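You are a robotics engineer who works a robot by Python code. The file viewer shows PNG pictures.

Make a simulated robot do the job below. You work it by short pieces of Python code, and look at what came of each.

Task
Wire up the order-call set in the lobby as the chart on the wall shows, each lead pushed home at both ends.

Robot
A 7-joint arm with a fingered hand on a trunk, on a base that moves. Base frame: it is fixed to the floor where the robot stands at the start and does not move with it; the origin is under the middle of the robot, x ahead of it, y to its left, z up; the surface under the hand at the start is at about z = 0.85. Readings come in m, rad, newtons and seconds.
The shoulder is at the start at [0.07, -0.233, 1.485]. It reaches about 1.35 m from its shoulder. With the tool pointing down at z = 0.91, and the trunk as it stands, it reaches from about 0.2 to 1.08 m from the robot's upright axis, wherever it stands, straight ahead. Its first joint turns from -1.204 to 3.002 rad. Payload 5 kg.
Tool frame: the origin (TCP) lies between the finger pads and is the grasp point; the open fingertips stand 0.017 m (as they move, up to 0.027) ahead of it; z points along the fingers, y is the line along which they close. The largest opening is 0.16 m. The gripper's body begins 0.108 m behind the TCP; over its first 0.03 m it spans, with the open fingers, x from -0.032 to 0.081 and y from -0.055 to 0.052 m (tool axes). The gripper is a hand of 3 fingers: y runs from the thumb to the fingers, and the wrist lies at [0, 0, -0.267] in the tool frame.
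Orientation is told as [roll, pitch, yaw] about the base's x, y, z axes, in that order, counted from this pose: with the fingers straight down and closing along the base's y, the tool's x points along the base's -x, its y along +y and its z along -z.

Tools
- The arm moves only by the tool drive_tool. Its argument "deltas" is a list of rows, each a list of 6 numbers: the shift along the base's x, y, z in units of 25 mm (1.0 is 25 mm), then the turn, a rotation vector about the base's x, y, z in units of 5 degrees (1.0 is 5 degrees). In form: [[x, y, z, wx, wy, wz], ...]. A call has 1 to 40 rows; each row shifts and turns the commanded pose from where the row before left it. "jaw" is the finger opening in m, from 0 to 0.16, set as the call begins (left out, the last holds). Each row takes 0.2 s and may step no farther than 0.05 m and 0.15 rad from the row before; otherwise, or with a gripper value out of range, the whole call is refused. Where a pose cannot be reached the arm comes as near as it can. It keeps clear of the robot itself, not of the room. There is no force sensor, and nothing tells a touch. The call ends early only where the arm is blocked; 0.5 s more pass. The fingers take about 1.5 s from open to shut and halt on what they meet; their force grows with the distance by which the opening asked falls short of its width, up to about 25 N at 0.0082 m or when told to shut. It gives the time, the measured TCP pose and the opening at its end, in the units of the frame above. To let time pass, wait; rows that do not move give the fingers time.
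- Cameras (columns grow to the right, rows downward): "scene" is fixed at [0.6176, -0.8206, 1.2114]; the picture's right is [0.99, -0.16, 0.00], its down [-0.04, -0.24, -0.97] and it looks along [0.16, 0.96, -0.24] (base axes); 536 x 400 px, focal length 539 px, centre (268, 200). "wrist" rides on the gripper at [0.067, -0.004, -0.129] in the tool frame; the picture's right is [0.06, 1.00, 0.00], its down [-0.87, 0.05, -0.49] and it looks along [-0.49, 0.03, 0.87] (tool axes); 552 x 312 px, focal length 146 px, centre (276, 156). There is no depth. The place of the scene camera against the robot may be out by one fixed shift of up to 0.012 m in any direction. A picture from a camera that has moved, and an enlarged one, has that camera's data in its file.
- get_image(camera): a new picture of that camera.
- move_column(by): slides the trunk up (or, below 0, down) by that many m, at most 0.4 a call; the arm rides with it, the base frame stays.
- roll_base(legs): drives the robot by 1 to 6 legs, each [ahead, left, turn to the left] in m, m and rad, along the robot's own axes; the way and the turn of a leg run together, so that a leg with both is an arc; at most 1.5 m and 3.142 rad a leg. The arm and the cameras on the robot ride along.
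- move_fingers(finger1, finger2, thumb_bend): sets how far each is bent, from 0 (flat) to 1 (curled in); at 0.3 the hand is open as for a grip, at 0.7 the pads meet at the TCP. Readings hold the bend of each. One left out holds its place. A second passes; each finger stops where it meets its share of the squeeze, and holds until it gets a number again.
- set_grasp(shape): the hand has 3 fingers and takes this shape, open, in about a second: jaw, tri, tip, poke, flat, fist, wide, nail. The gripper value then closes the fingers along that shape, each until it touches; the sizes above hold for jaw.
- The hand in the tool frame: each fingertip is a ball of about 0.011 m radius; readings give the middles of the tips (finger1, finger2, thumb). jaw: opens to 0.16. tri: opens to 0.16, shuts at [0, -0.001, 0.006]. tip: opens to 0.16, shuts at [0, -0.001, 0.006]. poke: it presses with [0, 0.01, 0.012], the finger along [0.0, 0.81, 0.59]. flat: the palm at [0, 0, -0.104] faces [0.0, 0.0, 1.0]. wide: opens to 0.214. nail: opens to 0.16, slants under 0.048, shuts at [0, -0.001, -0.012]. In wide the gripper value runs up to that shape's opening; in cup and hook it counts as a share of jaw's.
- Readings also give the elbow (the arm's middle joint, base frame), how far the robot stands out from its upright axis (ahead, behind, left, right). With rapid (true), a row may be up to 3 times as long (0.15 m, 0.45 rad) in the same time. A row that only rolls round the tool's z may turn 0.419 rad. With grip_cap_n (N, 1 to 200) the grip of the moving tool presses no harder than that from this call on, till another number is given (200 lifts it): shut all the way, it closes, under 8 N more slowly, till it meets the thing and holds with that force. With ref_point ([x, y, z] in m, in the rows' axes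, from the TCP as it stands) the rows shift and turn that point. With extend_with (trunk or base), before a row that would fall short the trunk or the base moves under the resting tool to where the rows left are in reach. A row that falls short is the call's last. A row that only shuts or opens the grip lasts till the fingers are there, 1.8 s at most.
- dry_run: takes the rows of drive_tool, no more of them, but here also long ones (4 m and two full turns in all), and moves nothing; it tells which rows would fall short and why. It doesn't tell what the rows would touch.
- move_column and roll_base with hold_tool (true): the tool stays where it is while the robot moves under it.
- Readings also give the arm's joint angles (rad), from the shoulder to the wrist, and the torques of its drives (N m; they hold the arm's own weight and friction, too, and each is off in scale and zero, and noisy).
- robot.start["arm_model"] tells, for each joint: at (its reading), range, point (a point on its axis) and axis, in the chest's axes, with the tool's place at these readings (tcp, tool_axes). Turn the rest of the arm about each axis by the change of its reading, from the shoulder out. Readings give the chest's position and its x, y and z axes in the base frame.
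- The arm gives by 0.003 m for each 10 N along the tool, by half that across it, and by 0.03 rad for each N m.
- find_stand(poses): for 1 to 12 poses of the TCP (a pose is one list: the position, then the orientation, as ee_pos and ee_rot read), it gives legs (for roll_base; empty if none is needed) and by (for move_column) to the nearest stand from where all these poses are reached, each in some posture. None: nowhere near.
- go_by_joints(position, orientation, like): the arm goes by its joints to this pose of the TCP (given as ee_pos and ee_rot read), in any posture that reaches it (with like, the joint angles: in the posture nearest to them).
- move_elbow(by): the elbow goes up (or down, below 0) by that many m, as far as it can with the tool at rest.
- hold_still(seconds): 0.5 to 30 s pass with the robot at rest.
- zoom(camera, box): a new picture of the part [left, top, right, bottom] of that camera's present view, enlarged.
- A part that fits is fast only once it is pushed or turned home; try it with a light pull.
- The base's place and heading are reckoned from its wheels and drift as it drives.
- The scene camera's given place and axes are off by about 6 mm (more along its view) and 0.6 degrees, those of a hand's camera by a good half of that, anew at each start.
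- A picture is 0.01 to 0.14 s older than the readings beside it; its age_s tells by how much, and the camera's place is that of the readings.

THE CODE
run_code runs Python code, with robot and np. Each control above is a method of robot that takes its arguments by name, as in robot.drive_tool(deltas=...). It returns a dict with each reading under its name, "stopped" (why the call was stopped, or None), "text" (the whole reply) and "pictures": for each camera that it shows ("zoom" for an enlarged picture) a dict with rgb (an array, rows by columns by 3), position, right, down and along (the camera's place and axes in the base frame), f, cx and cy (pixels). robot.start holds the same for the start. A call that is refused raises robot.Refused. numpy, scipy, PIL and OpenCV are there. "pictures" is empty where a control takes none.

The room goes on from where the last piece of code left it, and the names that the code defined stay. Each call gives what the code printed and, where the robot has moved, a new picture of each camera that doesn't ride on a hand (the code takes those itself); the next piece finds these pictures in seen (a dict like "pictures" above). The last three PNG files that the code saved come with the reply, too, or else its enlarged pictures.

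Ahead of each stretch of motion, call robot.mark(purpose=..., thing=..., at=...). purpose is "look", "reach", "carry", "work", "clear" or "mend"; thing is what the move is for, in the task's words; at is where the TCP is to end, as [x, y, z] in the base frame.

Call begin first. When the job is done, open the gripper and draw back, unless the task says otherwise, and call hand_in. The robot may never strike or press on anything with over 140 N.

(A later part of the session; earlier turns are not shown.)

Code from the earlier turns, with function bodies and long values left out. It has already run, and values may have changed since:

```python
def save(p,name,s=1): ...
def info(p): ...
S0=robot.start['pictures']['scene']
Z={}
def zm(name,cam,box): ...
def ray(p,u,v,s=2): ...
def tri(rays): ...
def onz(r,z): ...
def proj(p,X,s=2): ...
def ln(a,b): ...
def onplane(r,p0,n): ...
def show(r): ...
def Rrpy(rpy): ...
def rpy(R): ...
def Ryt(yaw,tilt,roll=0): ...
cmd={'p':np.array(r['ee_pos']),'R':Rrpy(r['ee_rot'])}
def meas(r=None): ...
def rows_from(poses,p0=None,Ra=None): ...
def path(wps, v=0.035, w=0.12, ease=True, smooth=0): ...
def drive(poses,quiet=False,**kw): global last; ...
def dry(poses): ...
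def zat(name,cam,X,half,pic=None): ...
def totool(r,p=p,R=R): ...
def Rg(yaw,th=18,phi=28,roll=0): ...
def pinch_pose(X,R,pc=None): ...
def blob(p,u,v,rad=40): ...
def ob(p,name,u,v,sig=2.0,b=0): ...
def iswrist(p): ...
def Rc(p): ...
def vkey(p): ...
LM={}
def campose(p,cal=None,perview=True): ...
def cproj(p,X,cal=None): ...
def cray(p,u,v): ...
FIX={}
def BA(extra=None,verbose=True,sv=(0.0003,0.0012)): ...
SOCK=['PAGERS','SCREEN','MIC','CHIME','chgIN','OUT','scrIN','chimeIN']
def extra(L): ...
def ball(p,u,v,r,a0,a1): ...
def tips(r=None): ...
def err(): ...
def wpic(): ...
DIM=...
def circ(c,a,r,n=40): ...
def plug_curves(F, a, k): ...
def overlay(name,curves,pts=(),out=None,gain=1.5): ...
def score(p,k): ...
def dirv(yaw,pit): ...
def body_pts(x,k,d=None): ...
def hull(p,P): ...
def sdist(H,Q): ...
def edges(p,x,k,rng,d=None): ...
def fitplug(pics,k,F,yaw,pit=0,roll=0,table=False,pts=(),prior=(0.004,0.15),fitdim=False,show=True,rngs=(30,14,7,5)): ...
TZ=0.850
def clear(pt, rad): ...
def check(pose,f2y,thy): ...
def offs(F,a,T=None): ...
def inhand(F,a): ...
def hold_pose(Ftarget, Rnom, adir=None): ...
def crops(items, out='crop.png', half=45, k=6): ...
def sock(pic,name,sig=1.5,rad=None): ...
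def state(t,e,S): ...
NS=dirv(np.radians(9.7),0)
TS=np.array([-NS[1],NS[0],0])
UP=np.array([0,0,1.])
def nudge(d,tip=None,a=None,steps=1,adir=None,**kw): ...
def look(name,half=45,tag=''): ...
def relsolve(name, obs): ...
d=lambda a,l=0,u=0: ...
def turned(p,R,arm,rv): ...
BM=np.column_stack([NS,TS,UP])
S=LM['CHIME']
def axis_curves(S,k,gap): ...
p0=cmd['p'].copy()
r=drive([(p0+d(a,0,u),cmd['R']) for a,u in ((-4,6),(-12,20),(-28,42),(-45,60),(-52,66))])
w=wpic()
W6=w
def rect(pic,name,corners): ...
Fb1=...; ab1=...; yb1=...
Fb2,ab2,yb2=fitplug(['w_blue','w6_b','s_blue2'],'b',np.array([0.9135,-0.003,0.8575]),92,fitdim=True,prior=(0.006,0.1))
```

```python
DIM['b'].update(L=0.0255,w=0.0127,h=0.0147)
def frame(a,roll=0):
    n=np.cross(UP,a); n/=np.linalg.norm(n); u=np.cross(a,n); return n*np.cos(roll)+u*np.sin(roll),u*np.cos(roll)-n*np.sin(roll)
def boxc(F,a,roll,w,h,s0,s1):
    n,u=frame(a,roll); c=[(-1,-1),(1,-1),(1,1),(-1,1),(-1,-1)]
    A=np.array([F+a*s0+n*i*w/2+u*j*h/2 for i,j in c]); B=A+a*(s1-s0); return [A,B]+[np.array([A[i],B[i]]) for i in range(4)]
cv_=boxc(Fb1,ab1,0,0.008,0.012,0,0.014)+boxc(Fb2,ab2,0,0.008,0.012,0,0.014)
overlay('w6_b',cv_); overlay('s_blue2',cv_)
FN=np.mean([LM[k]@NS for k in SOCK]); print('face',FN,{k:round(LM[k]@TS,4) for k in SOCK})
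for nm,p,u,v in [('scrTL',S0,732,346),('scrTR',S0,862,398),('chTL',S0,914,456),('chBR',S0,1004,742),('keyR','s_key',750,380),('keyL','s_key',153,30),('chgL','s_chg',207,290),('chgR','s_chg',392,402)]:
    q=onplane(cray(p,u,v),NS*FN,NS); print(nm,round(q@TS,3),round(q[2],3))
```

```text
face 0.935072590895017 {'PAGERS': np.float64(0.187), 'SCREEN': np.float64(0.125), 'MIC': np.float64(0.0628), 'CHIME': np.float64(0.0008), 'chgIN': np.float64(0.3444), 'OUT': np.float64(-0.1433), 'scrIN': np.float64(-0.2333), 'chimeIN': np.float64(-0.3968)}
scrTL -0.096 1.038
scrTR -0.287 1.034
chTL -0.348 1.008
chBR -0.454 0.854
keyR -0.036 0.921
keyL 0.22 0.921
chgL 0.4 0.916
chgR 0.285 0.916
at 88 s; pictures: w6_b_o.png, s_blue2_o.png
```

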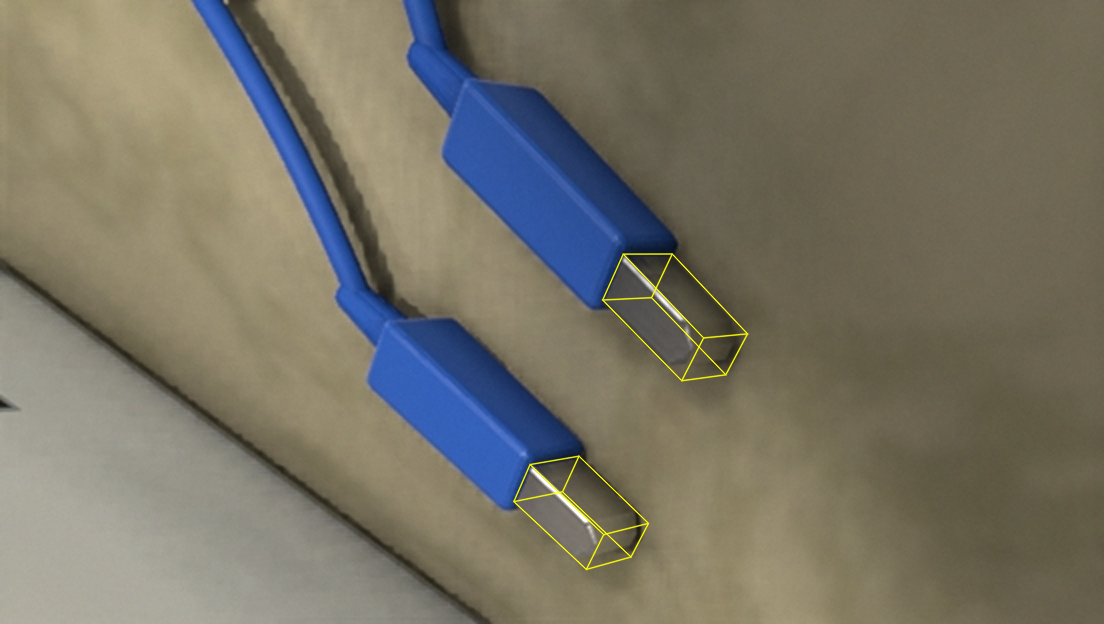

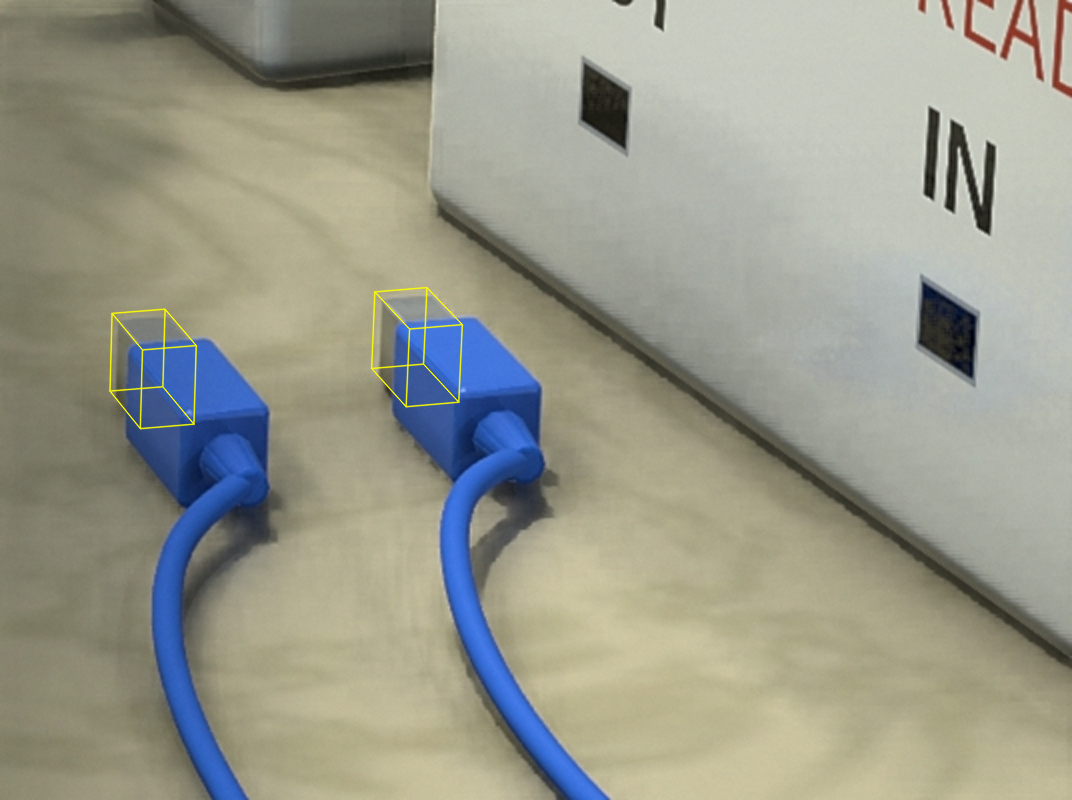

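```python
BOX={'screen':([FN,-0.288,0.85],[FN+0.09,-0.094,1.038]),'chime':([FN,-0.456,0.85],[FN+0.09,-0.346,1.010]),'keypad':([FN,-0.036,0.85],[FN+0.12,0.221,0.922]),'charger':([FN,0.284,0.85],[FN+0.12,0.402,0.922]),'pagers':([FN+0.01,0.295,0.92],[FN+0.11,0.392,0.98]),'wall':([FN+0.12,-1,0],[2,1,3])}
def handpts(f2=20,th=-20):
    P=[]
    def seg(nm,a,b,ra,rb):
        for f in np.linspace(0,1,5): P.append((nm,np.array(a)*(1-f)+np.array(b)*f,ra*(1-f)+rb*f))
    t=[(0,th,5),(0,th-13,-19),(0,-53+(th+12)*0.5,-53),(0,-37,-100)]; seg('th1',t[0],t[1],12,14.5);seg('th2',t[1],t[2],14.5,18);seg('th3',t[2],t[3],18,17)
    t=[(-15,f2,6),(-15,f2+20,-13),(-15,50+(f2-11)*0.5,-53),(-15,34,-100)]; seg('f2a',t[0],t[1],10.5,13);seg('f2b',t[1],t[2],13,15);seg('f2c',t[2],t[3],15,15)
    t=[(15,24,-12),(15,51,-17),(15,66,-58),(15,34,-100)]; seg('f1a',t[0],t[1],12,13);seg('f1b',t[1],t[2],13,15);seg('f1c',t[2],t[3],15,15)
    for x in(-35,35):
        for y in(-56,56):
            for z in(-106,-135,-167): P.append(('palm',np.array([x,y,z]),0))
    for y in(-15,15):
        for z in(-116,-160): P.append(('box',np.array([-51,y,z]),0)); P.append(('cam',np.array([82,y,z]),0))
    seg('wrist',(0,0,-170),(0,0,-267),35,48)
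    return [p[0] for p in P],np.array([p[1] for p in P])/1000,np.array([p[2] for p in P])/1000
def clearance(poses,f2=20,th=-20,show=True):
    nm,P,rad=handpts(f2,th); best={}
    for i,(p,R) in enumerate(poses):
        Q=(p+P@R.T)@BM
        for k,(lo,hi) in BOX.items():
            dd=np.linalg.norm(np.maximum(np.maximum(np.array(lo)-Q,Q-np.array(hi)),0),axis=1)-rad; j=dd.argmin()
            if k not in best or dd[j]*1000<best[k][0]: best[k]=(round(float(dd[j]*1000),1),nm[j],i)
        dd=Q[:,2]-TZ-rad; j=dd.argmin()
        if 'top' not in best or dd[j]*1000<best['top'][0]: best['top']=(round(float(dd[j]*1000),1),nm[j],i)
    if show: print({k:v for k,v in best.items() if v[0]<40})
    return best
NAIL=np.array([0.0045,-0.027,0.018])   # lowest corner of the thumb's nail, thumb at y=-0.020
nb,_=frame(ab1); Cb=Fb1-ab1*0.0128
Rb=Rg(92,17,27,roll=-3)
top=Cb+nb*0.0023; top[2]=0.8632
A=(top+[0,0,0.012]-Rb@NAIL,Rb); print(A[0]); clearance([A,(A[0]-[0,0,0.012],Rb)])
poses=path([(cmd['p']+[-0.005,-0.07,-0.01],Rg(55,17,30,-4)),(A[0]+[-0.012,0.005,0.03],Rg(88,17,27,-3)),A],smooth=1); clearance(poses); dry(poses)
clearance([pinch_pose([0.859,-0.025,0.8645],Rb)])
```

```text
[ 0.8445 -0.0365  0.8886]
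{'top': (10.3, 'f2a', 1)}
{'top': (22.3, 'f2a', 13)}
every row is in reach
fingertips at the last pose, as now bent (base frame): [[0.831, -0.064, 0.894], [0.82, -0.032, 0.884], [0.862, -0.026, 0.889]]
{'screen': (24.0, 'th2', 0), 'top': (1.9, 'f2a', 0)}
at 88 s; pictures: scene
```

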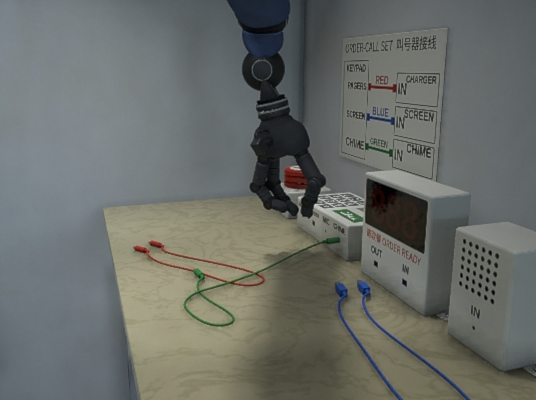

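```python
Rb=Rg(92,17,27,roll=0); e=np.array([-0.0005,0.0,0.0022])
A=(top+[0,0,0.005]-Rb@NAIL-e,Rb)
robot.mark(purpose='reach',thing='blue lead',at=[float(v) for v in A[0]])
poses=path([(cmd['p']+[-0.005,-0.07,-0.01],Rg(55,17,30,-3)),(A[0]+[-0.008,0.005,0.03],Rg(88,17,27,0)),A],smooth=1)
r=drive(poses); print(tips())
zat('s','scene',Cb+[0,0,0.008],40,S0); zat('w','wrist',Cb,60)
p,R=meas(); overlay('s',boxc(Fb1,ab1,0,0.0127,0.0147,0,-0.0255),[(p+R@NAIL,0.001),(tips()[2],0.0116)],gain=2)
```

```text
stopped None; clock 90.8; ee_pos [0.8467, -0.0369, 0.8824]; ee_rot [-0.136, -0.267, 2.099]; finger_gap 0.0339; shape fingers; bend [0.69, 0.65, 0.66]; fingertips [[0.0148, 0.0235, -0.0122], [-0.0147, 0.0208, 0.0057], [-0.0002, -0.02, 0.0048]]; joint angles [1.555, 0.387, -2.129, 1.414, -0.75, 0.22, -0.993]; joint torques [60.97, -1.74, 15.58, -1.55, 1.36, -0.02, 0.09]; elbow [0.6024, -0.4139, 1.4527]; trunk travel left (down, up) [-0.875, 0.065]; 
err mm [ 1.  -0.4  1.6] deg [0.12 0.19 0.24]
[[ 0.8335 -0.0638  0.8871]
 [ 0.8213 -0.0327  0.8781]
 [ 0.864  -0.026   0.8805]]
at 91 s; pictures: scene, s.png, w.png, s_o.png
```

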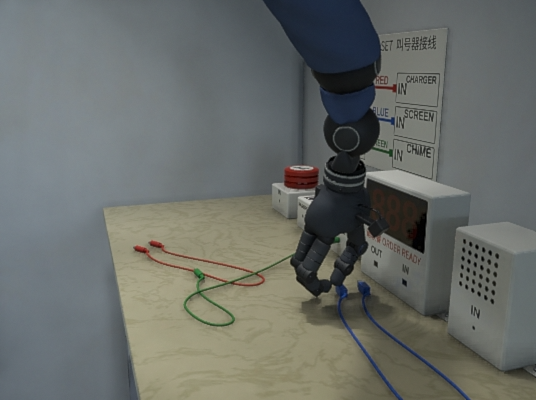

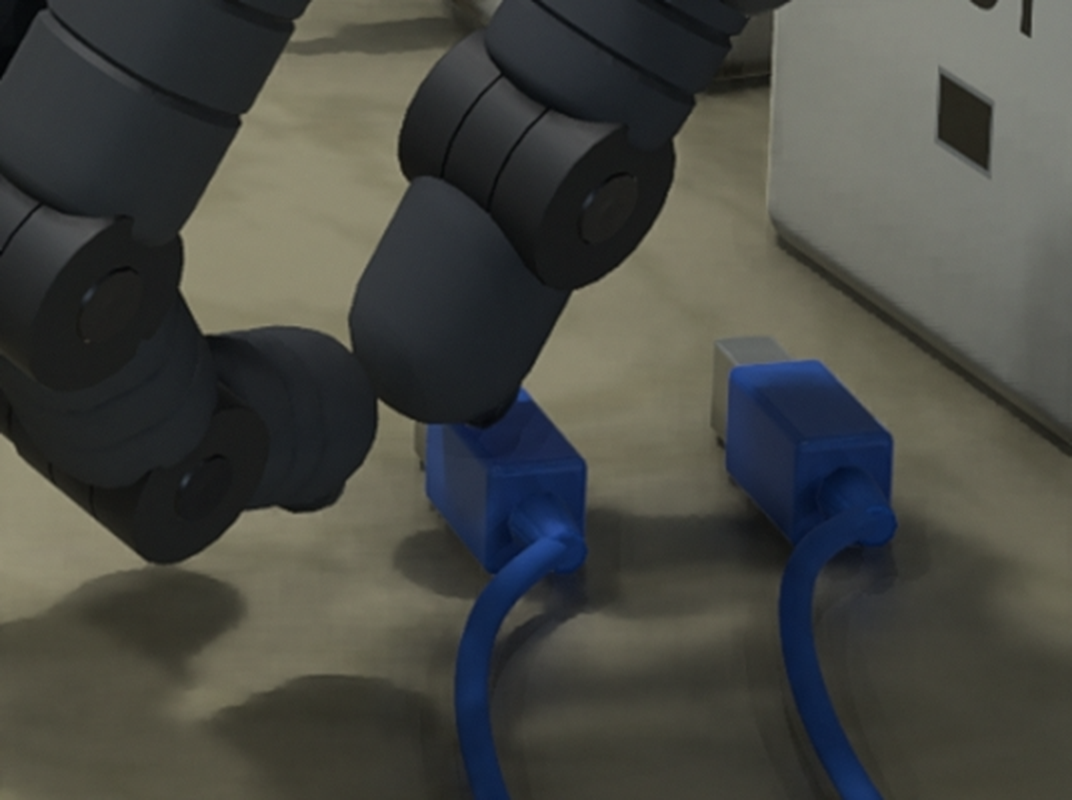

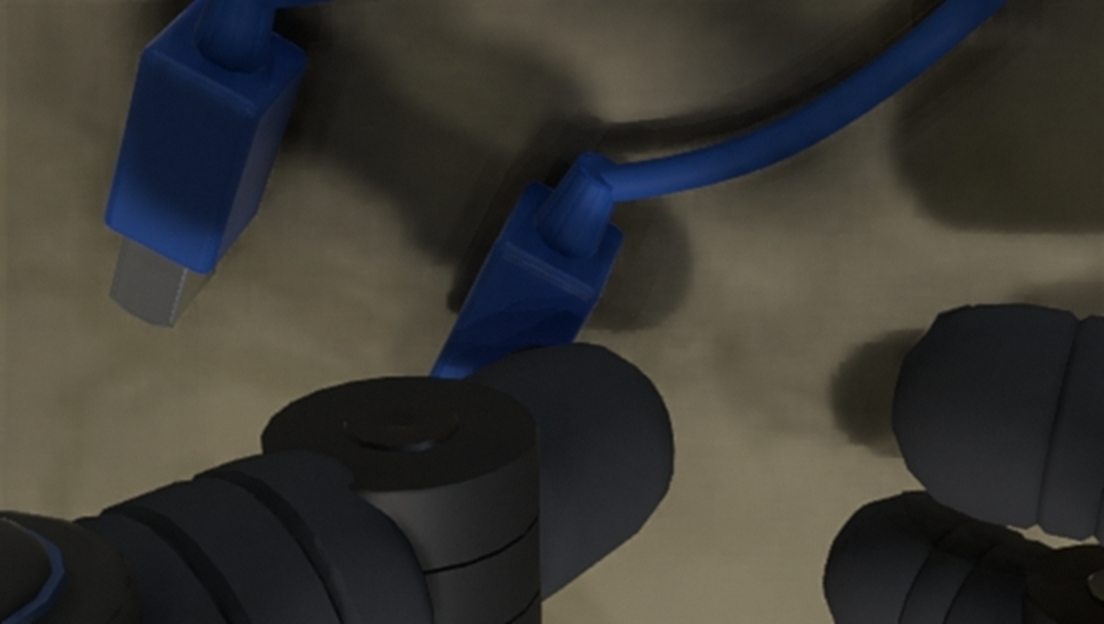

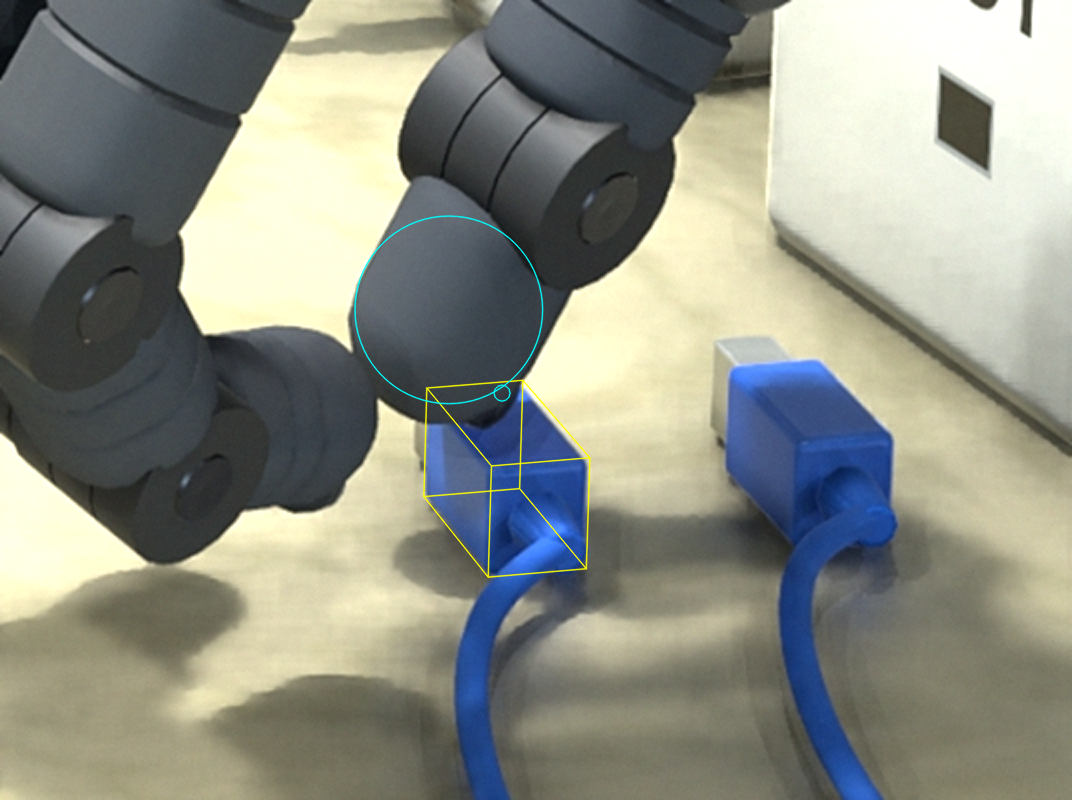

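```python
Fw,aw,yw=fitplug(['w'],'b',Fb2,92.2,prior=(0.004,0.01),show=False); print((Fw-Fb2)*1000)
Fw,aw,yw=fitplug(['w'],'b',Fb1+(Fw-Fb2),91.8,prior=(0.002,0.01),show=True); print((Fw-Fb1)*1000)
o,Rw=campose(Z['w']); print(np.array(Z['w']['position']), p+R@np.array([0.067,-0.004,-0.129]))
q=p+R@NAIL-Fw; print('nail from front-centre: along,left,up',q@aw*1000,q@frame(aw)[0]*1000,q[2]*1000-7.35)
```

```text
F [ 0.9126 -0.0082  0.8566] yaw/pit/roll [91.95  0.11 -0.09] dims [25.5 12.7 14.7] n [124] rms px [0.41]
[-0.2241 -0.0138  0.7911]
F [ 0.8728 -0.01    0.8523] yaw/pit/roll [ 92.25 -13.29   0.66] dims [25.5 12.7 14.7] n [80] rms px [0.87]
[ 0.0483 -0.4123 -3.6033]
[ 0.885  -0.1299  0.9873] [ 0.8847 -0.1288  0.9885]
nail from front-centre: along,left,up -15.829224190073338 1.1066224065947725 7.872829081559141
at 91 s; pictures: w_o.png
```

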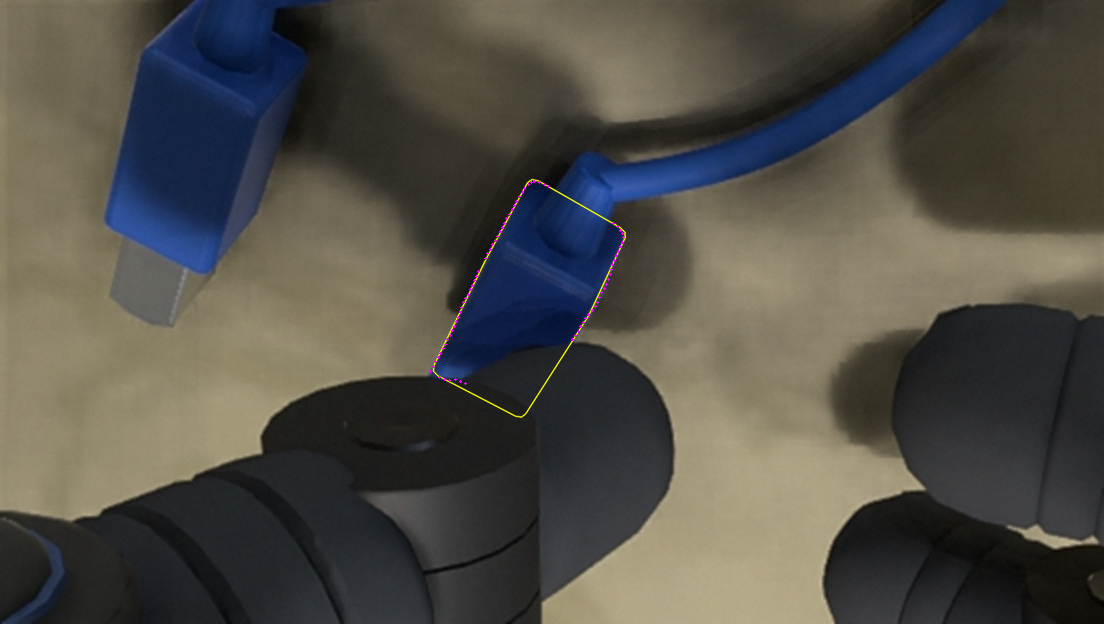

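```python
robot.mark(purpose='work',thing='blue lead',at=[0.832,-0.037,0.875])
p0=cmd['p'].copy(); L_=lambda l,u,a=0:(nb*l+UP*u+ab1*a)/1000
r=drive([(p0+L_(l,u,1),cmd['R']) for l,u in ((0,-3),(0.3,-4.6),(3.5,-4.6),(7.5,-5),(11,-6),(14,-7.3))]); print(tips())
zat('s','scene',Cb+[0,0,0.008],40,S0); zat('w','wrist',Cb,60)
```

```text
stopped None; clock 92.3; ee_pos [0.8328, -0.0354, 0.875]; ee_rot [-0.138, -0.269, 2.098]; finger_gap 0.035; shape fingers; bend [0.69, 0.65, 0.66]; fingertips [[0.0148, 0.0235, -0.0122], [-0.0147, 0.0208, 0.0057], [0.0006, -0.0213, 0.0043]]; joint angles [1.546, 0.398, -2.128, 1.447, -0.745, 0.19, -0.983]; joint torques [59.69, 0.64, 16.93, -1.3, 1.24, 0.19, 0.23]; elbow [0.6, -0.4215, 1.4525]; trunk travel left (down, up) [-0.875, 0.065]; 
err mm [1.1 0.5 1.5] deg [0.27 0.15 0.16]
[[ 0.8196 -0.0623  0.8796]
 [ 0.8074 -0.0312  0.8707]
 [ 0.8517 -0.0247  0.8736]]
at 92 s; pictures: scene, s.png, w.png
```

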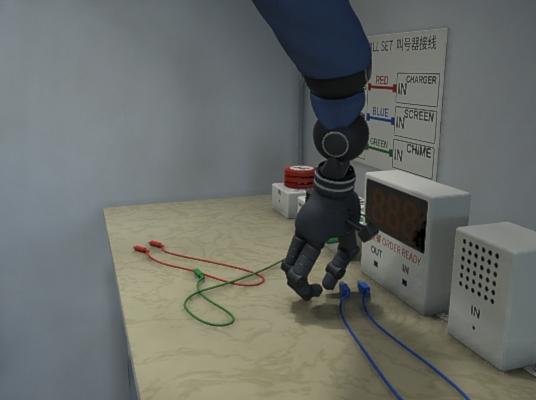

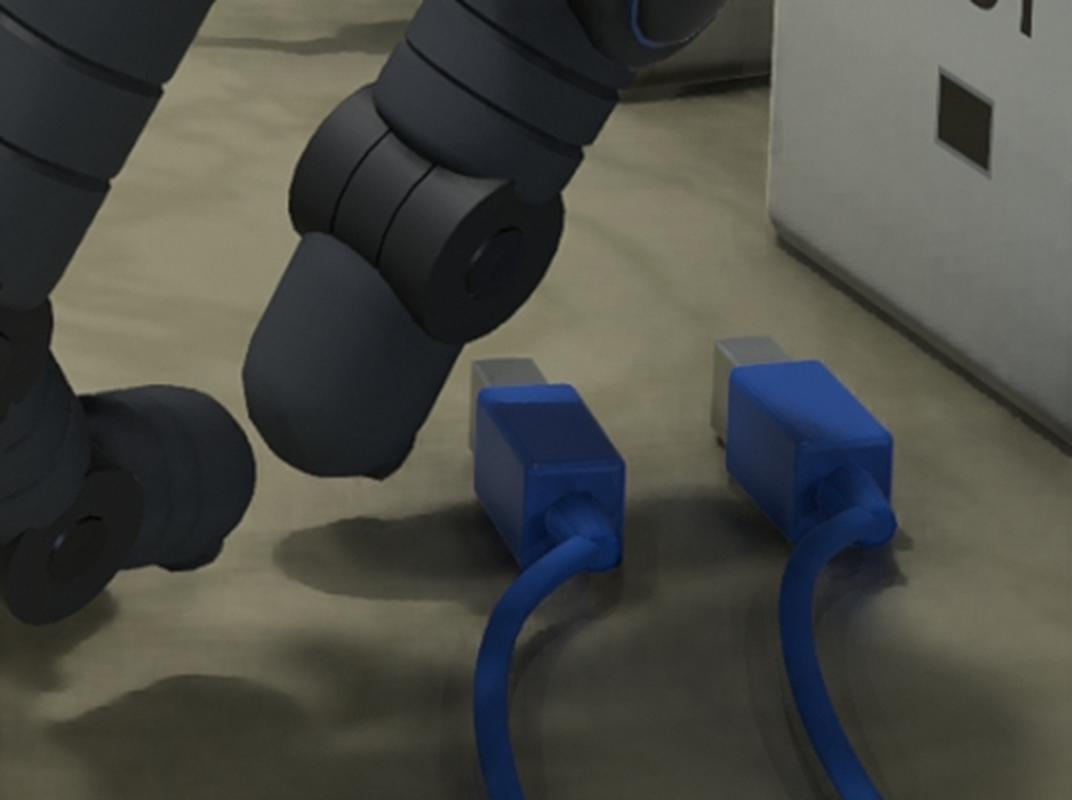

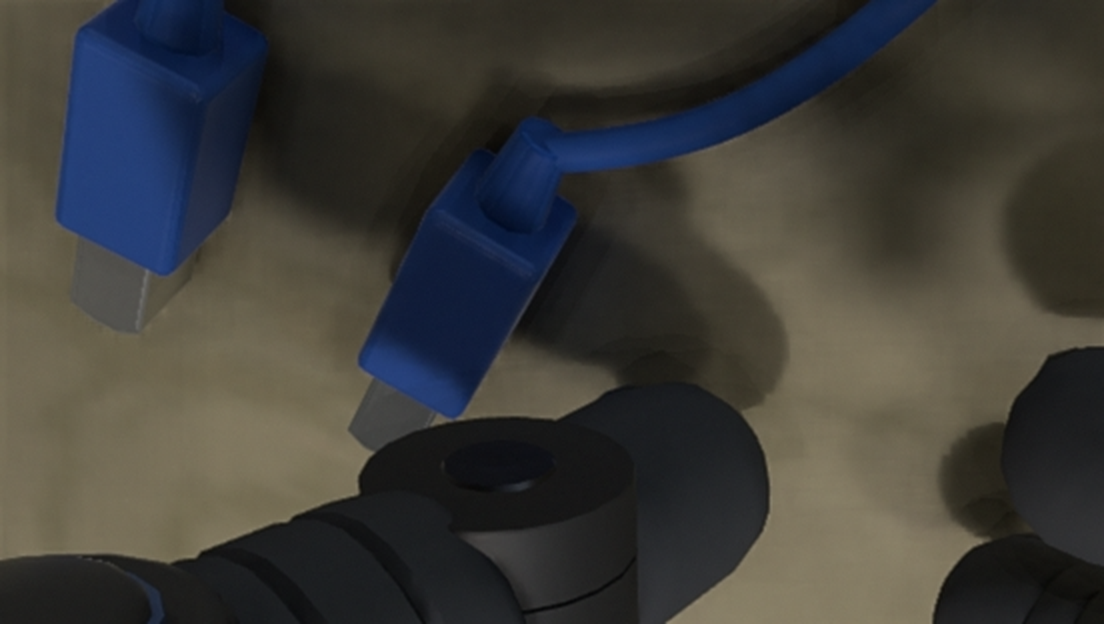

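```python
Fb2w,_,_=fitplug(['w'],'b',Fb2,92.2,prior=(0.004,0.01),show=False)
Fb1w,ab1,_=fitplug(['w'],'b',Fb1+[0.006,0,0],90,prior=(0.004,0.03),show=True)
Fb2s,_,_=fitplug(['s'],'b',Fb2,92.2,prior=(0.001,0.01),show=False)
Fb1s,_,_=fitplug(['s'],'b',Fb1+[0.006,0,0],90,prior=(0.001,0.03),show=False)
x,e_=ball('s',340,380,95,90,200); print(x,cproj(Z['s'],tips()[2]))
```

```text
F [ 0.9131 -0.0075  0.8576] yaw/pit/roll [91.6  -0.4  -0.04] dims [25.5 12.7 14.7] n [135] rms px [0.41]
F [ 0.8797 -0.0091  0.8575] yaw/pit/roll [88.1   0.16 -0.05] dims [25.5 12.7 14.7] n [106] rms px [0.54]
F [ 0.9128 -0.008   0.8557] yaw/pit/roll [91.97  0.14 -0.55] dims [25.5 12.7 14.7] n [96] rms px [0.45]
F [ 0.8791 -0.0098  0.8557] yaw/pit/roll [87.79  0.17  0.26] dims [25.5 12.7 14.7] n [91] rms px [0.3]
[338.3781 382.2452  93.5691] [347.767  364.7648]
at 92 s; pictures: w_o.png
```

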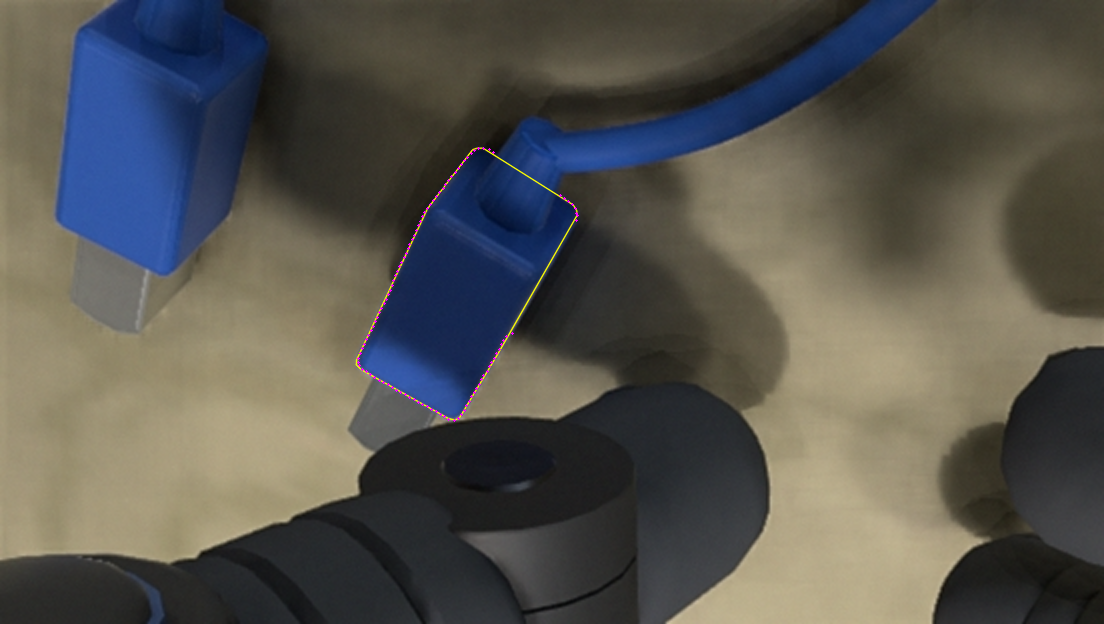

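```python
p,R=meas(); FIX['th4']=(tips()[2],0.0008); ob('s','th4',x[0],x[1],2.5)
nb,_=frame(ab1); Cb=Fb1w-ab1*0.0128; piv=Cb+nb*0.00635; piv[2]=0.8498
e=np.array([0.0008,0.0003,0.0015]); TH=np.array([0.0002,-0.0205,0.0046]); Rb=Rg(90,17,27,roll=0)
thp=lambda l,h,Rr=None:(piv+(nb*l+UP*h)/1000-(Rb if Rr is None else Rr)@TH-e,Rb if Rr is None else Rr)
poses=[thp(16,29),thp(4,32),thp(-12,32),thp(-22,29),thp(-23.6,23),thp(-23.6,18.5),thp(-23.6,18.3)]
sweep=[thp(-21.5,19.6),thp(-18.5,21.2),thp(-15,22.4),thp(-11.3,23.2),thp(-7,23.8),thp(-3.5,24.2)]
clearance([(a+e,b) for a,b in poses+sweep],f2=21,th=-20.5)
r=drive(poses,quiet=True); zat('s0','scene',Cb+[0,0,0.008],40,S0)
r=drive(sweep); print(tips())
zat('s','scene',Cb+[0,0,0.008],40,S0); zat('w','wrist',Cb,60)
```

```text
{'screen': (5.1, 'th2', 6), 'top': (4.7, 'f2a', 6)}
err mm [ 0.1 -0.4  1.9] deg [0.27 0.39 0.33]
stopped None; clock 95.5; ee_pos [0.8579, -0.0325, 0.8776]; ee_rot [-0.138, -0.27, 2.062]; finger_gap 0.0341; shape fingers; bend [0.69, 0.65, 0.66]; fingertips [[0.0148, 0.0235, -0.0122], [-0.0147, 0.0208, 0.0057], [-0.0002, -0.0205, 0.0055]]; joint angles [1.541, 0.372, -2.128, 1.379, -0.745, 0.22, -0.969]; joint torques [61.01, 0.05, 16.62, -2.93, 1.21, 0.04, 0.4]; elbow [0.6023, -0.4049, 1.4494]; trunk travel left (down, up) [-0.875, 0.065]; 
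err mm [ 0.6 -0.3  3.4] deg [0.33 0.17 0.09]
[[ 0.8437 -0.0589  0.8822]
 [ 0.8327 -0.0274  0.8733]
 [ 0.876  -0.0218  0.8751]]
at 96 s; pictures: scene, s0.png, s.png, w.png
```

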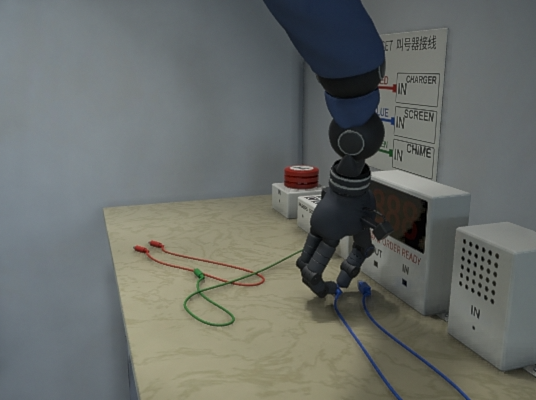

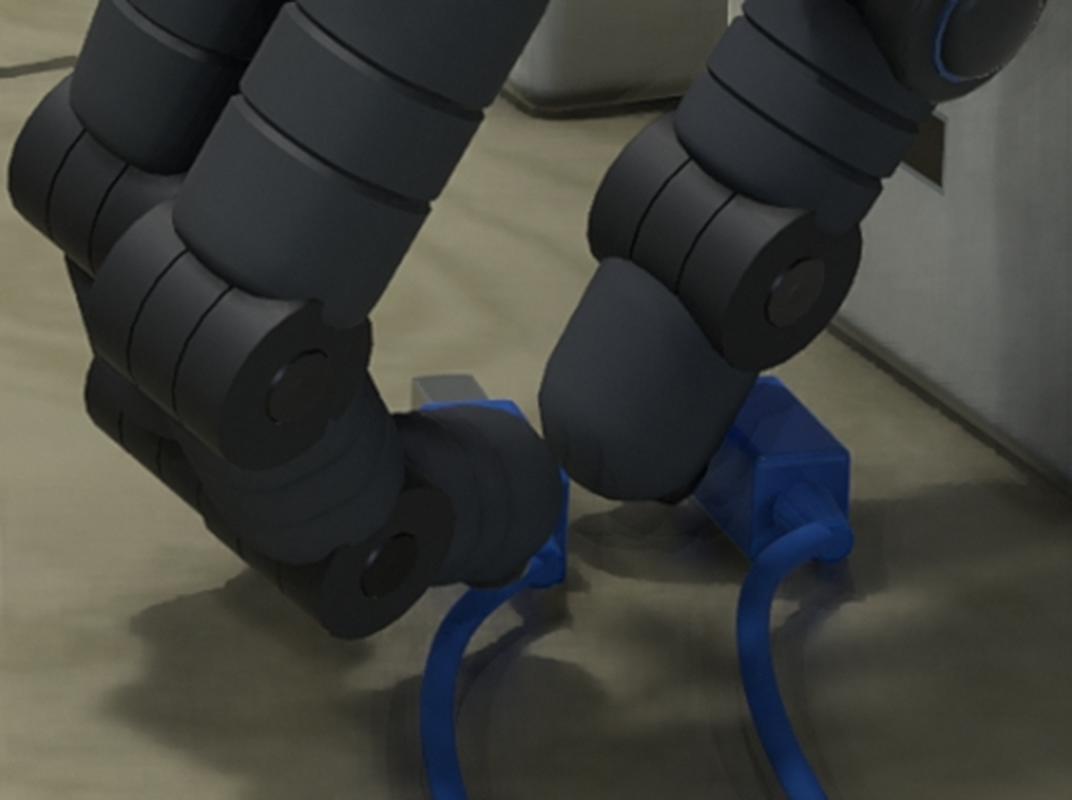

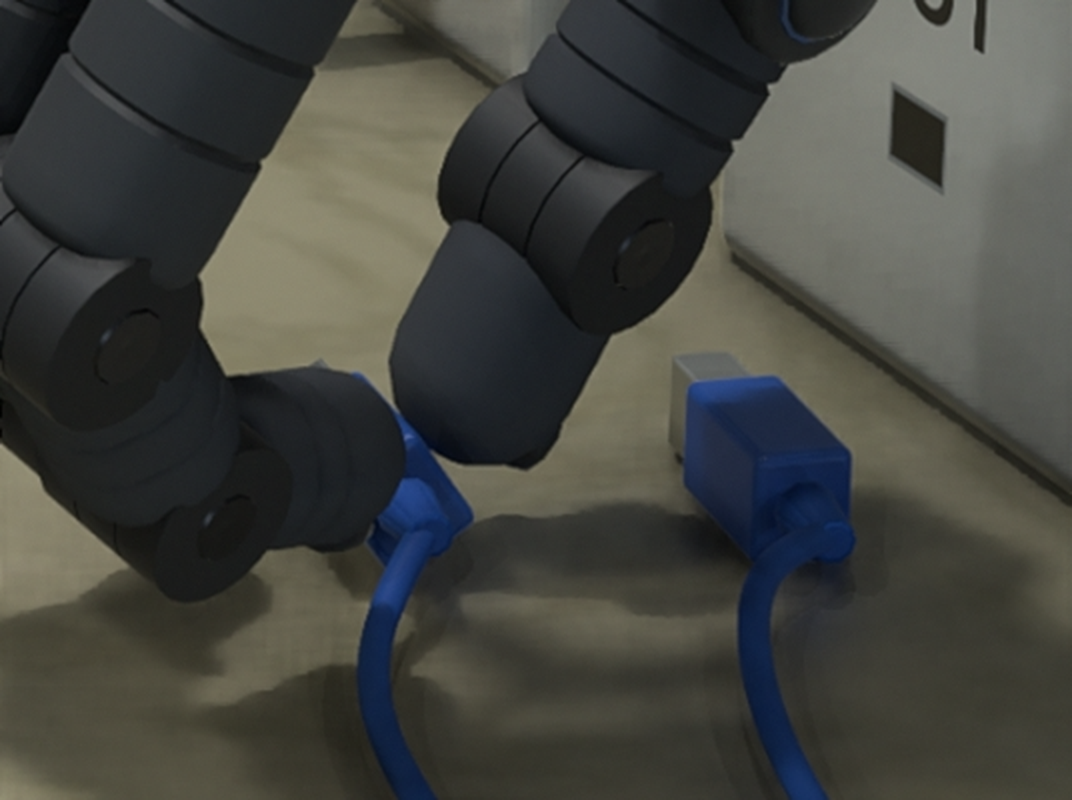

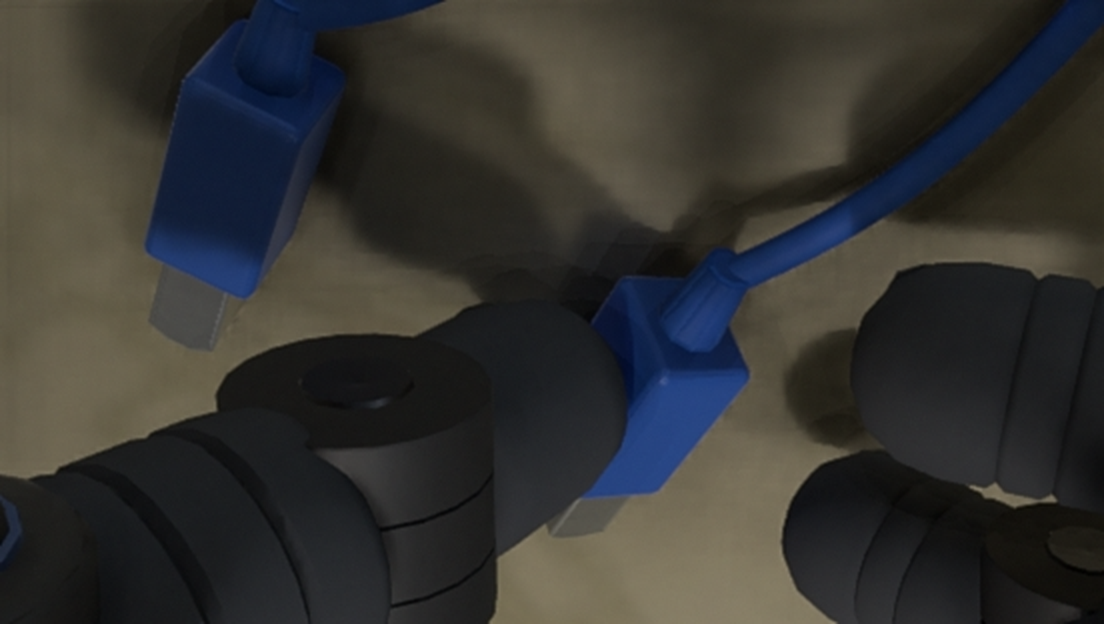

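```python
BA(extra,verbose=False,sv=(0.0007,0.0015))
Fq,aq,yq=fitplug(['w','s'],'b',np.array([0.864,-0.009,0.859]),90,roll=-38,prior=(0.005,0.2))
def section(F,a,roll,T,s=0.0128):
    n0,_=frame(a); n,u=frame(a,roll); C=F-a*s
    f=lambda q:np.round([(q-C)@n0*1000,(q[2]-0.8498)*1000],1).tolist()
    print('corners (left of centre, height)',[f(C+n*i*0.00635+u*j*0.00735) for i,j in((1,-1),(1,1),(-1,1),(-1,-1))],'thumb',f(T[2]),'f2',f(T[1]),'behind front',np.round((F-T[1:])@a*1000,1))
section(Fq,aq,yq[5],tips())
```

```text
cost 29.9 dof 85
wrist mm [2.39 0.1  2.61] +- [0.53 0.62 0.77] deg [-0.1   0.04 -0.2 ] +- [0.09 0.11 0.12]
scene mm [  2.28  -6.11 -13.85] +- [2.3  0.99 1.86] deg [-0.03 -0.02  0.07] +- [0.05 0.14 0.1 ]
F [ 0.8627 -0.0082  0.8596] yaw/pit/roll [ 91.34  -3.   -35.47] dims [25.5 12.7 14.7] n [69, 41] rms px [0.92, 0.43]
corners (left of centre, height) [[0.9, 0.8], [9.4, 12.8], [-0.9, 20.1], [-9.4, 8.2]] thumb [-13.0, 25.3] f2 [30.5, 23.5] behind front [19.1 14.7]
at 96 s; pictures: w_o.png, s_o.png
```

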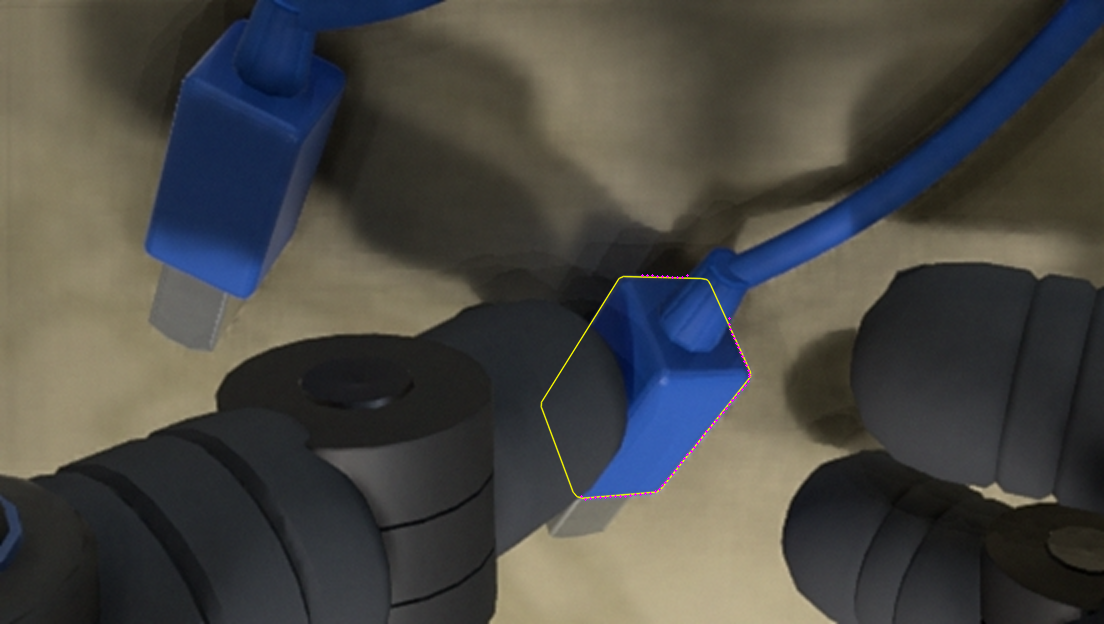

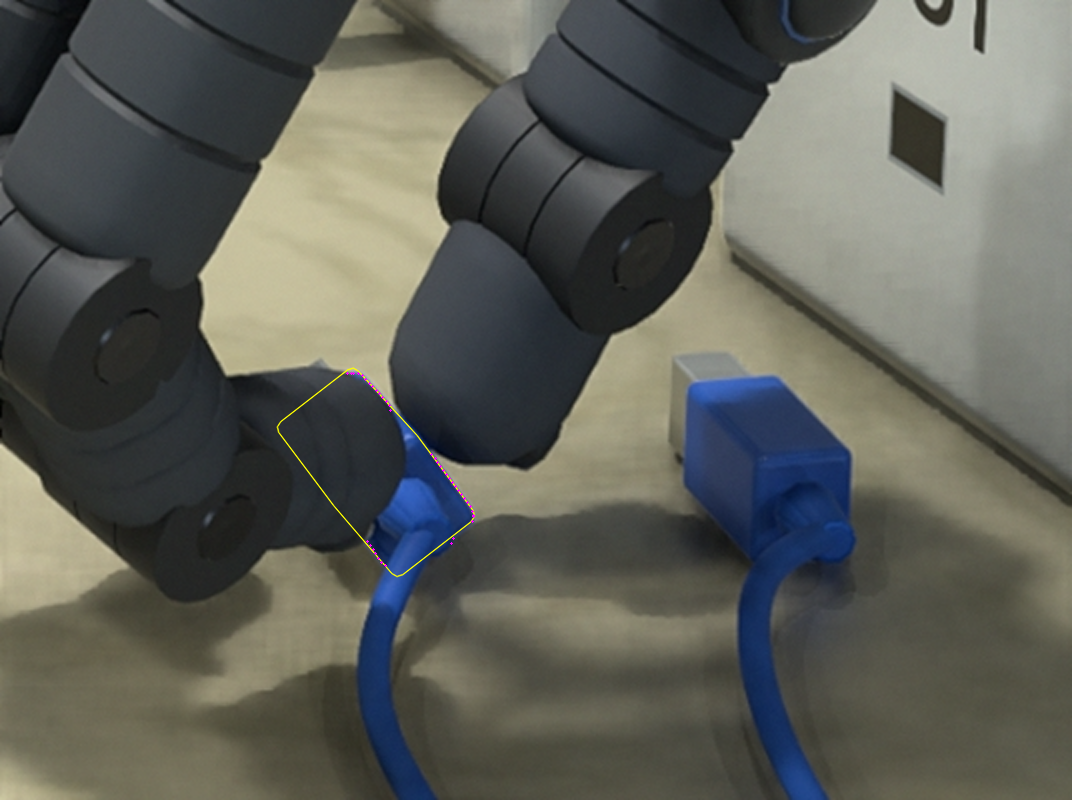

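```python
p0=cmd['p'].copy(); nb,_=frame(aq); L_=lambda l,u,a=0:(nb*l+UP*u+dirv(np.radians(91),0)*a)/1000
r=drive([(p0+L_(l,u),cmd['R']) for l,u in ((0.8,-1.2),(3,-1.9),(6,-1.9),(9,-1.8),(12,-1.8))]); print(tips())
Cq=Fq-aq*0.0128+nb*0.006
zat('s','scene',Cq+[0,0,0.008],40,S0); zat('w','wrist',Cq,60)
```

```text
stopped None; clock 96.8; ee_pos [0.8448, -0.033, 0.8747]; ee_rot [-0.138, -0.27, 2.064]; finger_gap 0.0341; shape fingers; bend [0.69, 0.65, 0.66]; fingertips [[0.0148, 0.0235, -0.0122], [-0.0147, 0.0208, 0.0057], [-0.0002, -0.0205, 0.0055]]; joint angles [1.539, 0.384, -2.124, 1.412, -0.744, 0.199, -0.96]; joint torques [59.48, 1.72, 16.57, -2.13, 1.2, 0.3, 0.11]; elbow [0.6018, -0.4115, 1.451]; trunk travel left (down, up) [-0.875, 0.065]; 
err mm [-0.5 -0.5  2.3] deg [0.33 0.17 0.21]
[[ 0.8307 -0.0595  0.8793]
 [ 0.8196 -0.0279  0.8704]
 [ 0.8629 -0.0222  0.8722]]
at 97 s; pictures: scene, s.png, w.png
```

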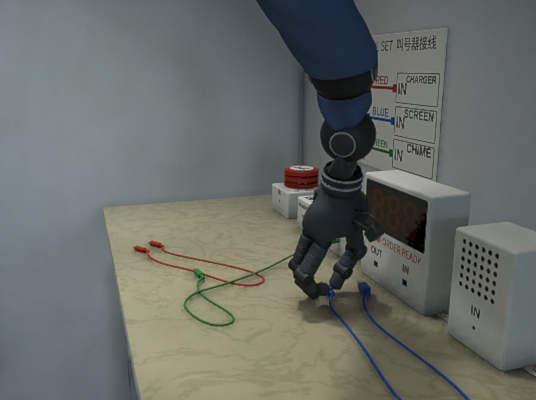

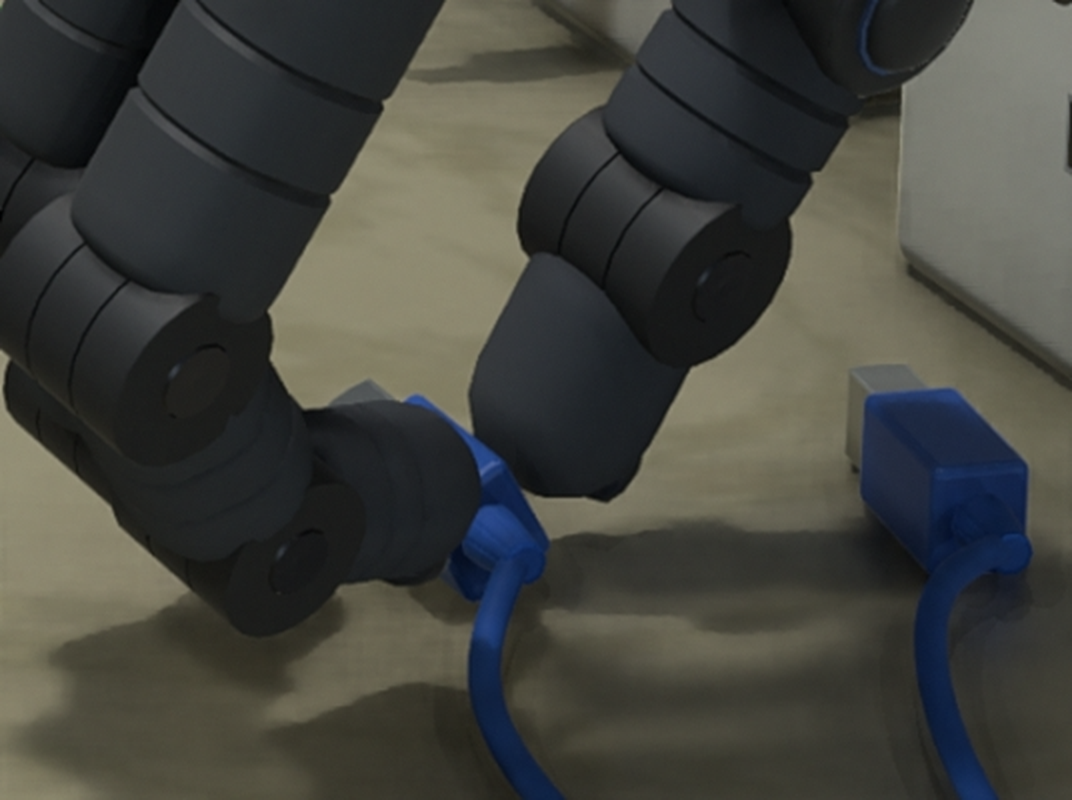

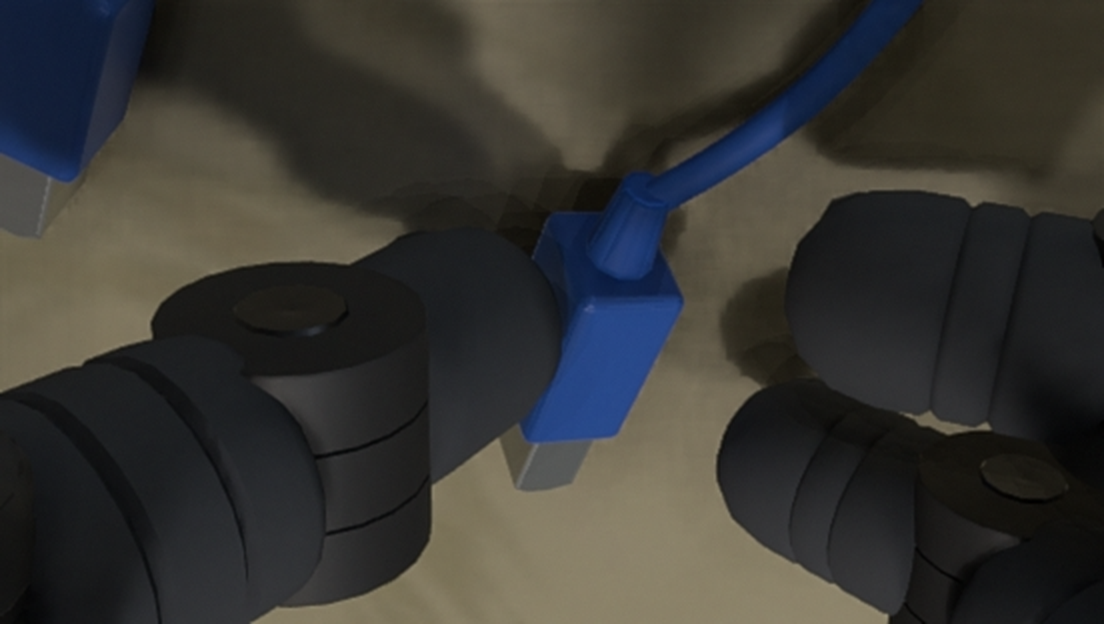

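```python
import inspect
r=robot.get_image(camera='scene'); 
from PIL import Image
Image.fromarray(r['pictures']['scene']['rgb']).resize((1072,800),Image.LANCZOS).save('scene_now.png')
r2=robot.get_image(camera='wrist')
Image.fromarray(r2['pictures']['wrist']['rgb']).resize((1104,624),Image.LANCZOS).save('wrist_now.png')
print(r['text'])
```

```text
taken
at 97 s; pictures: scene_now.png, wrist_now.png
```

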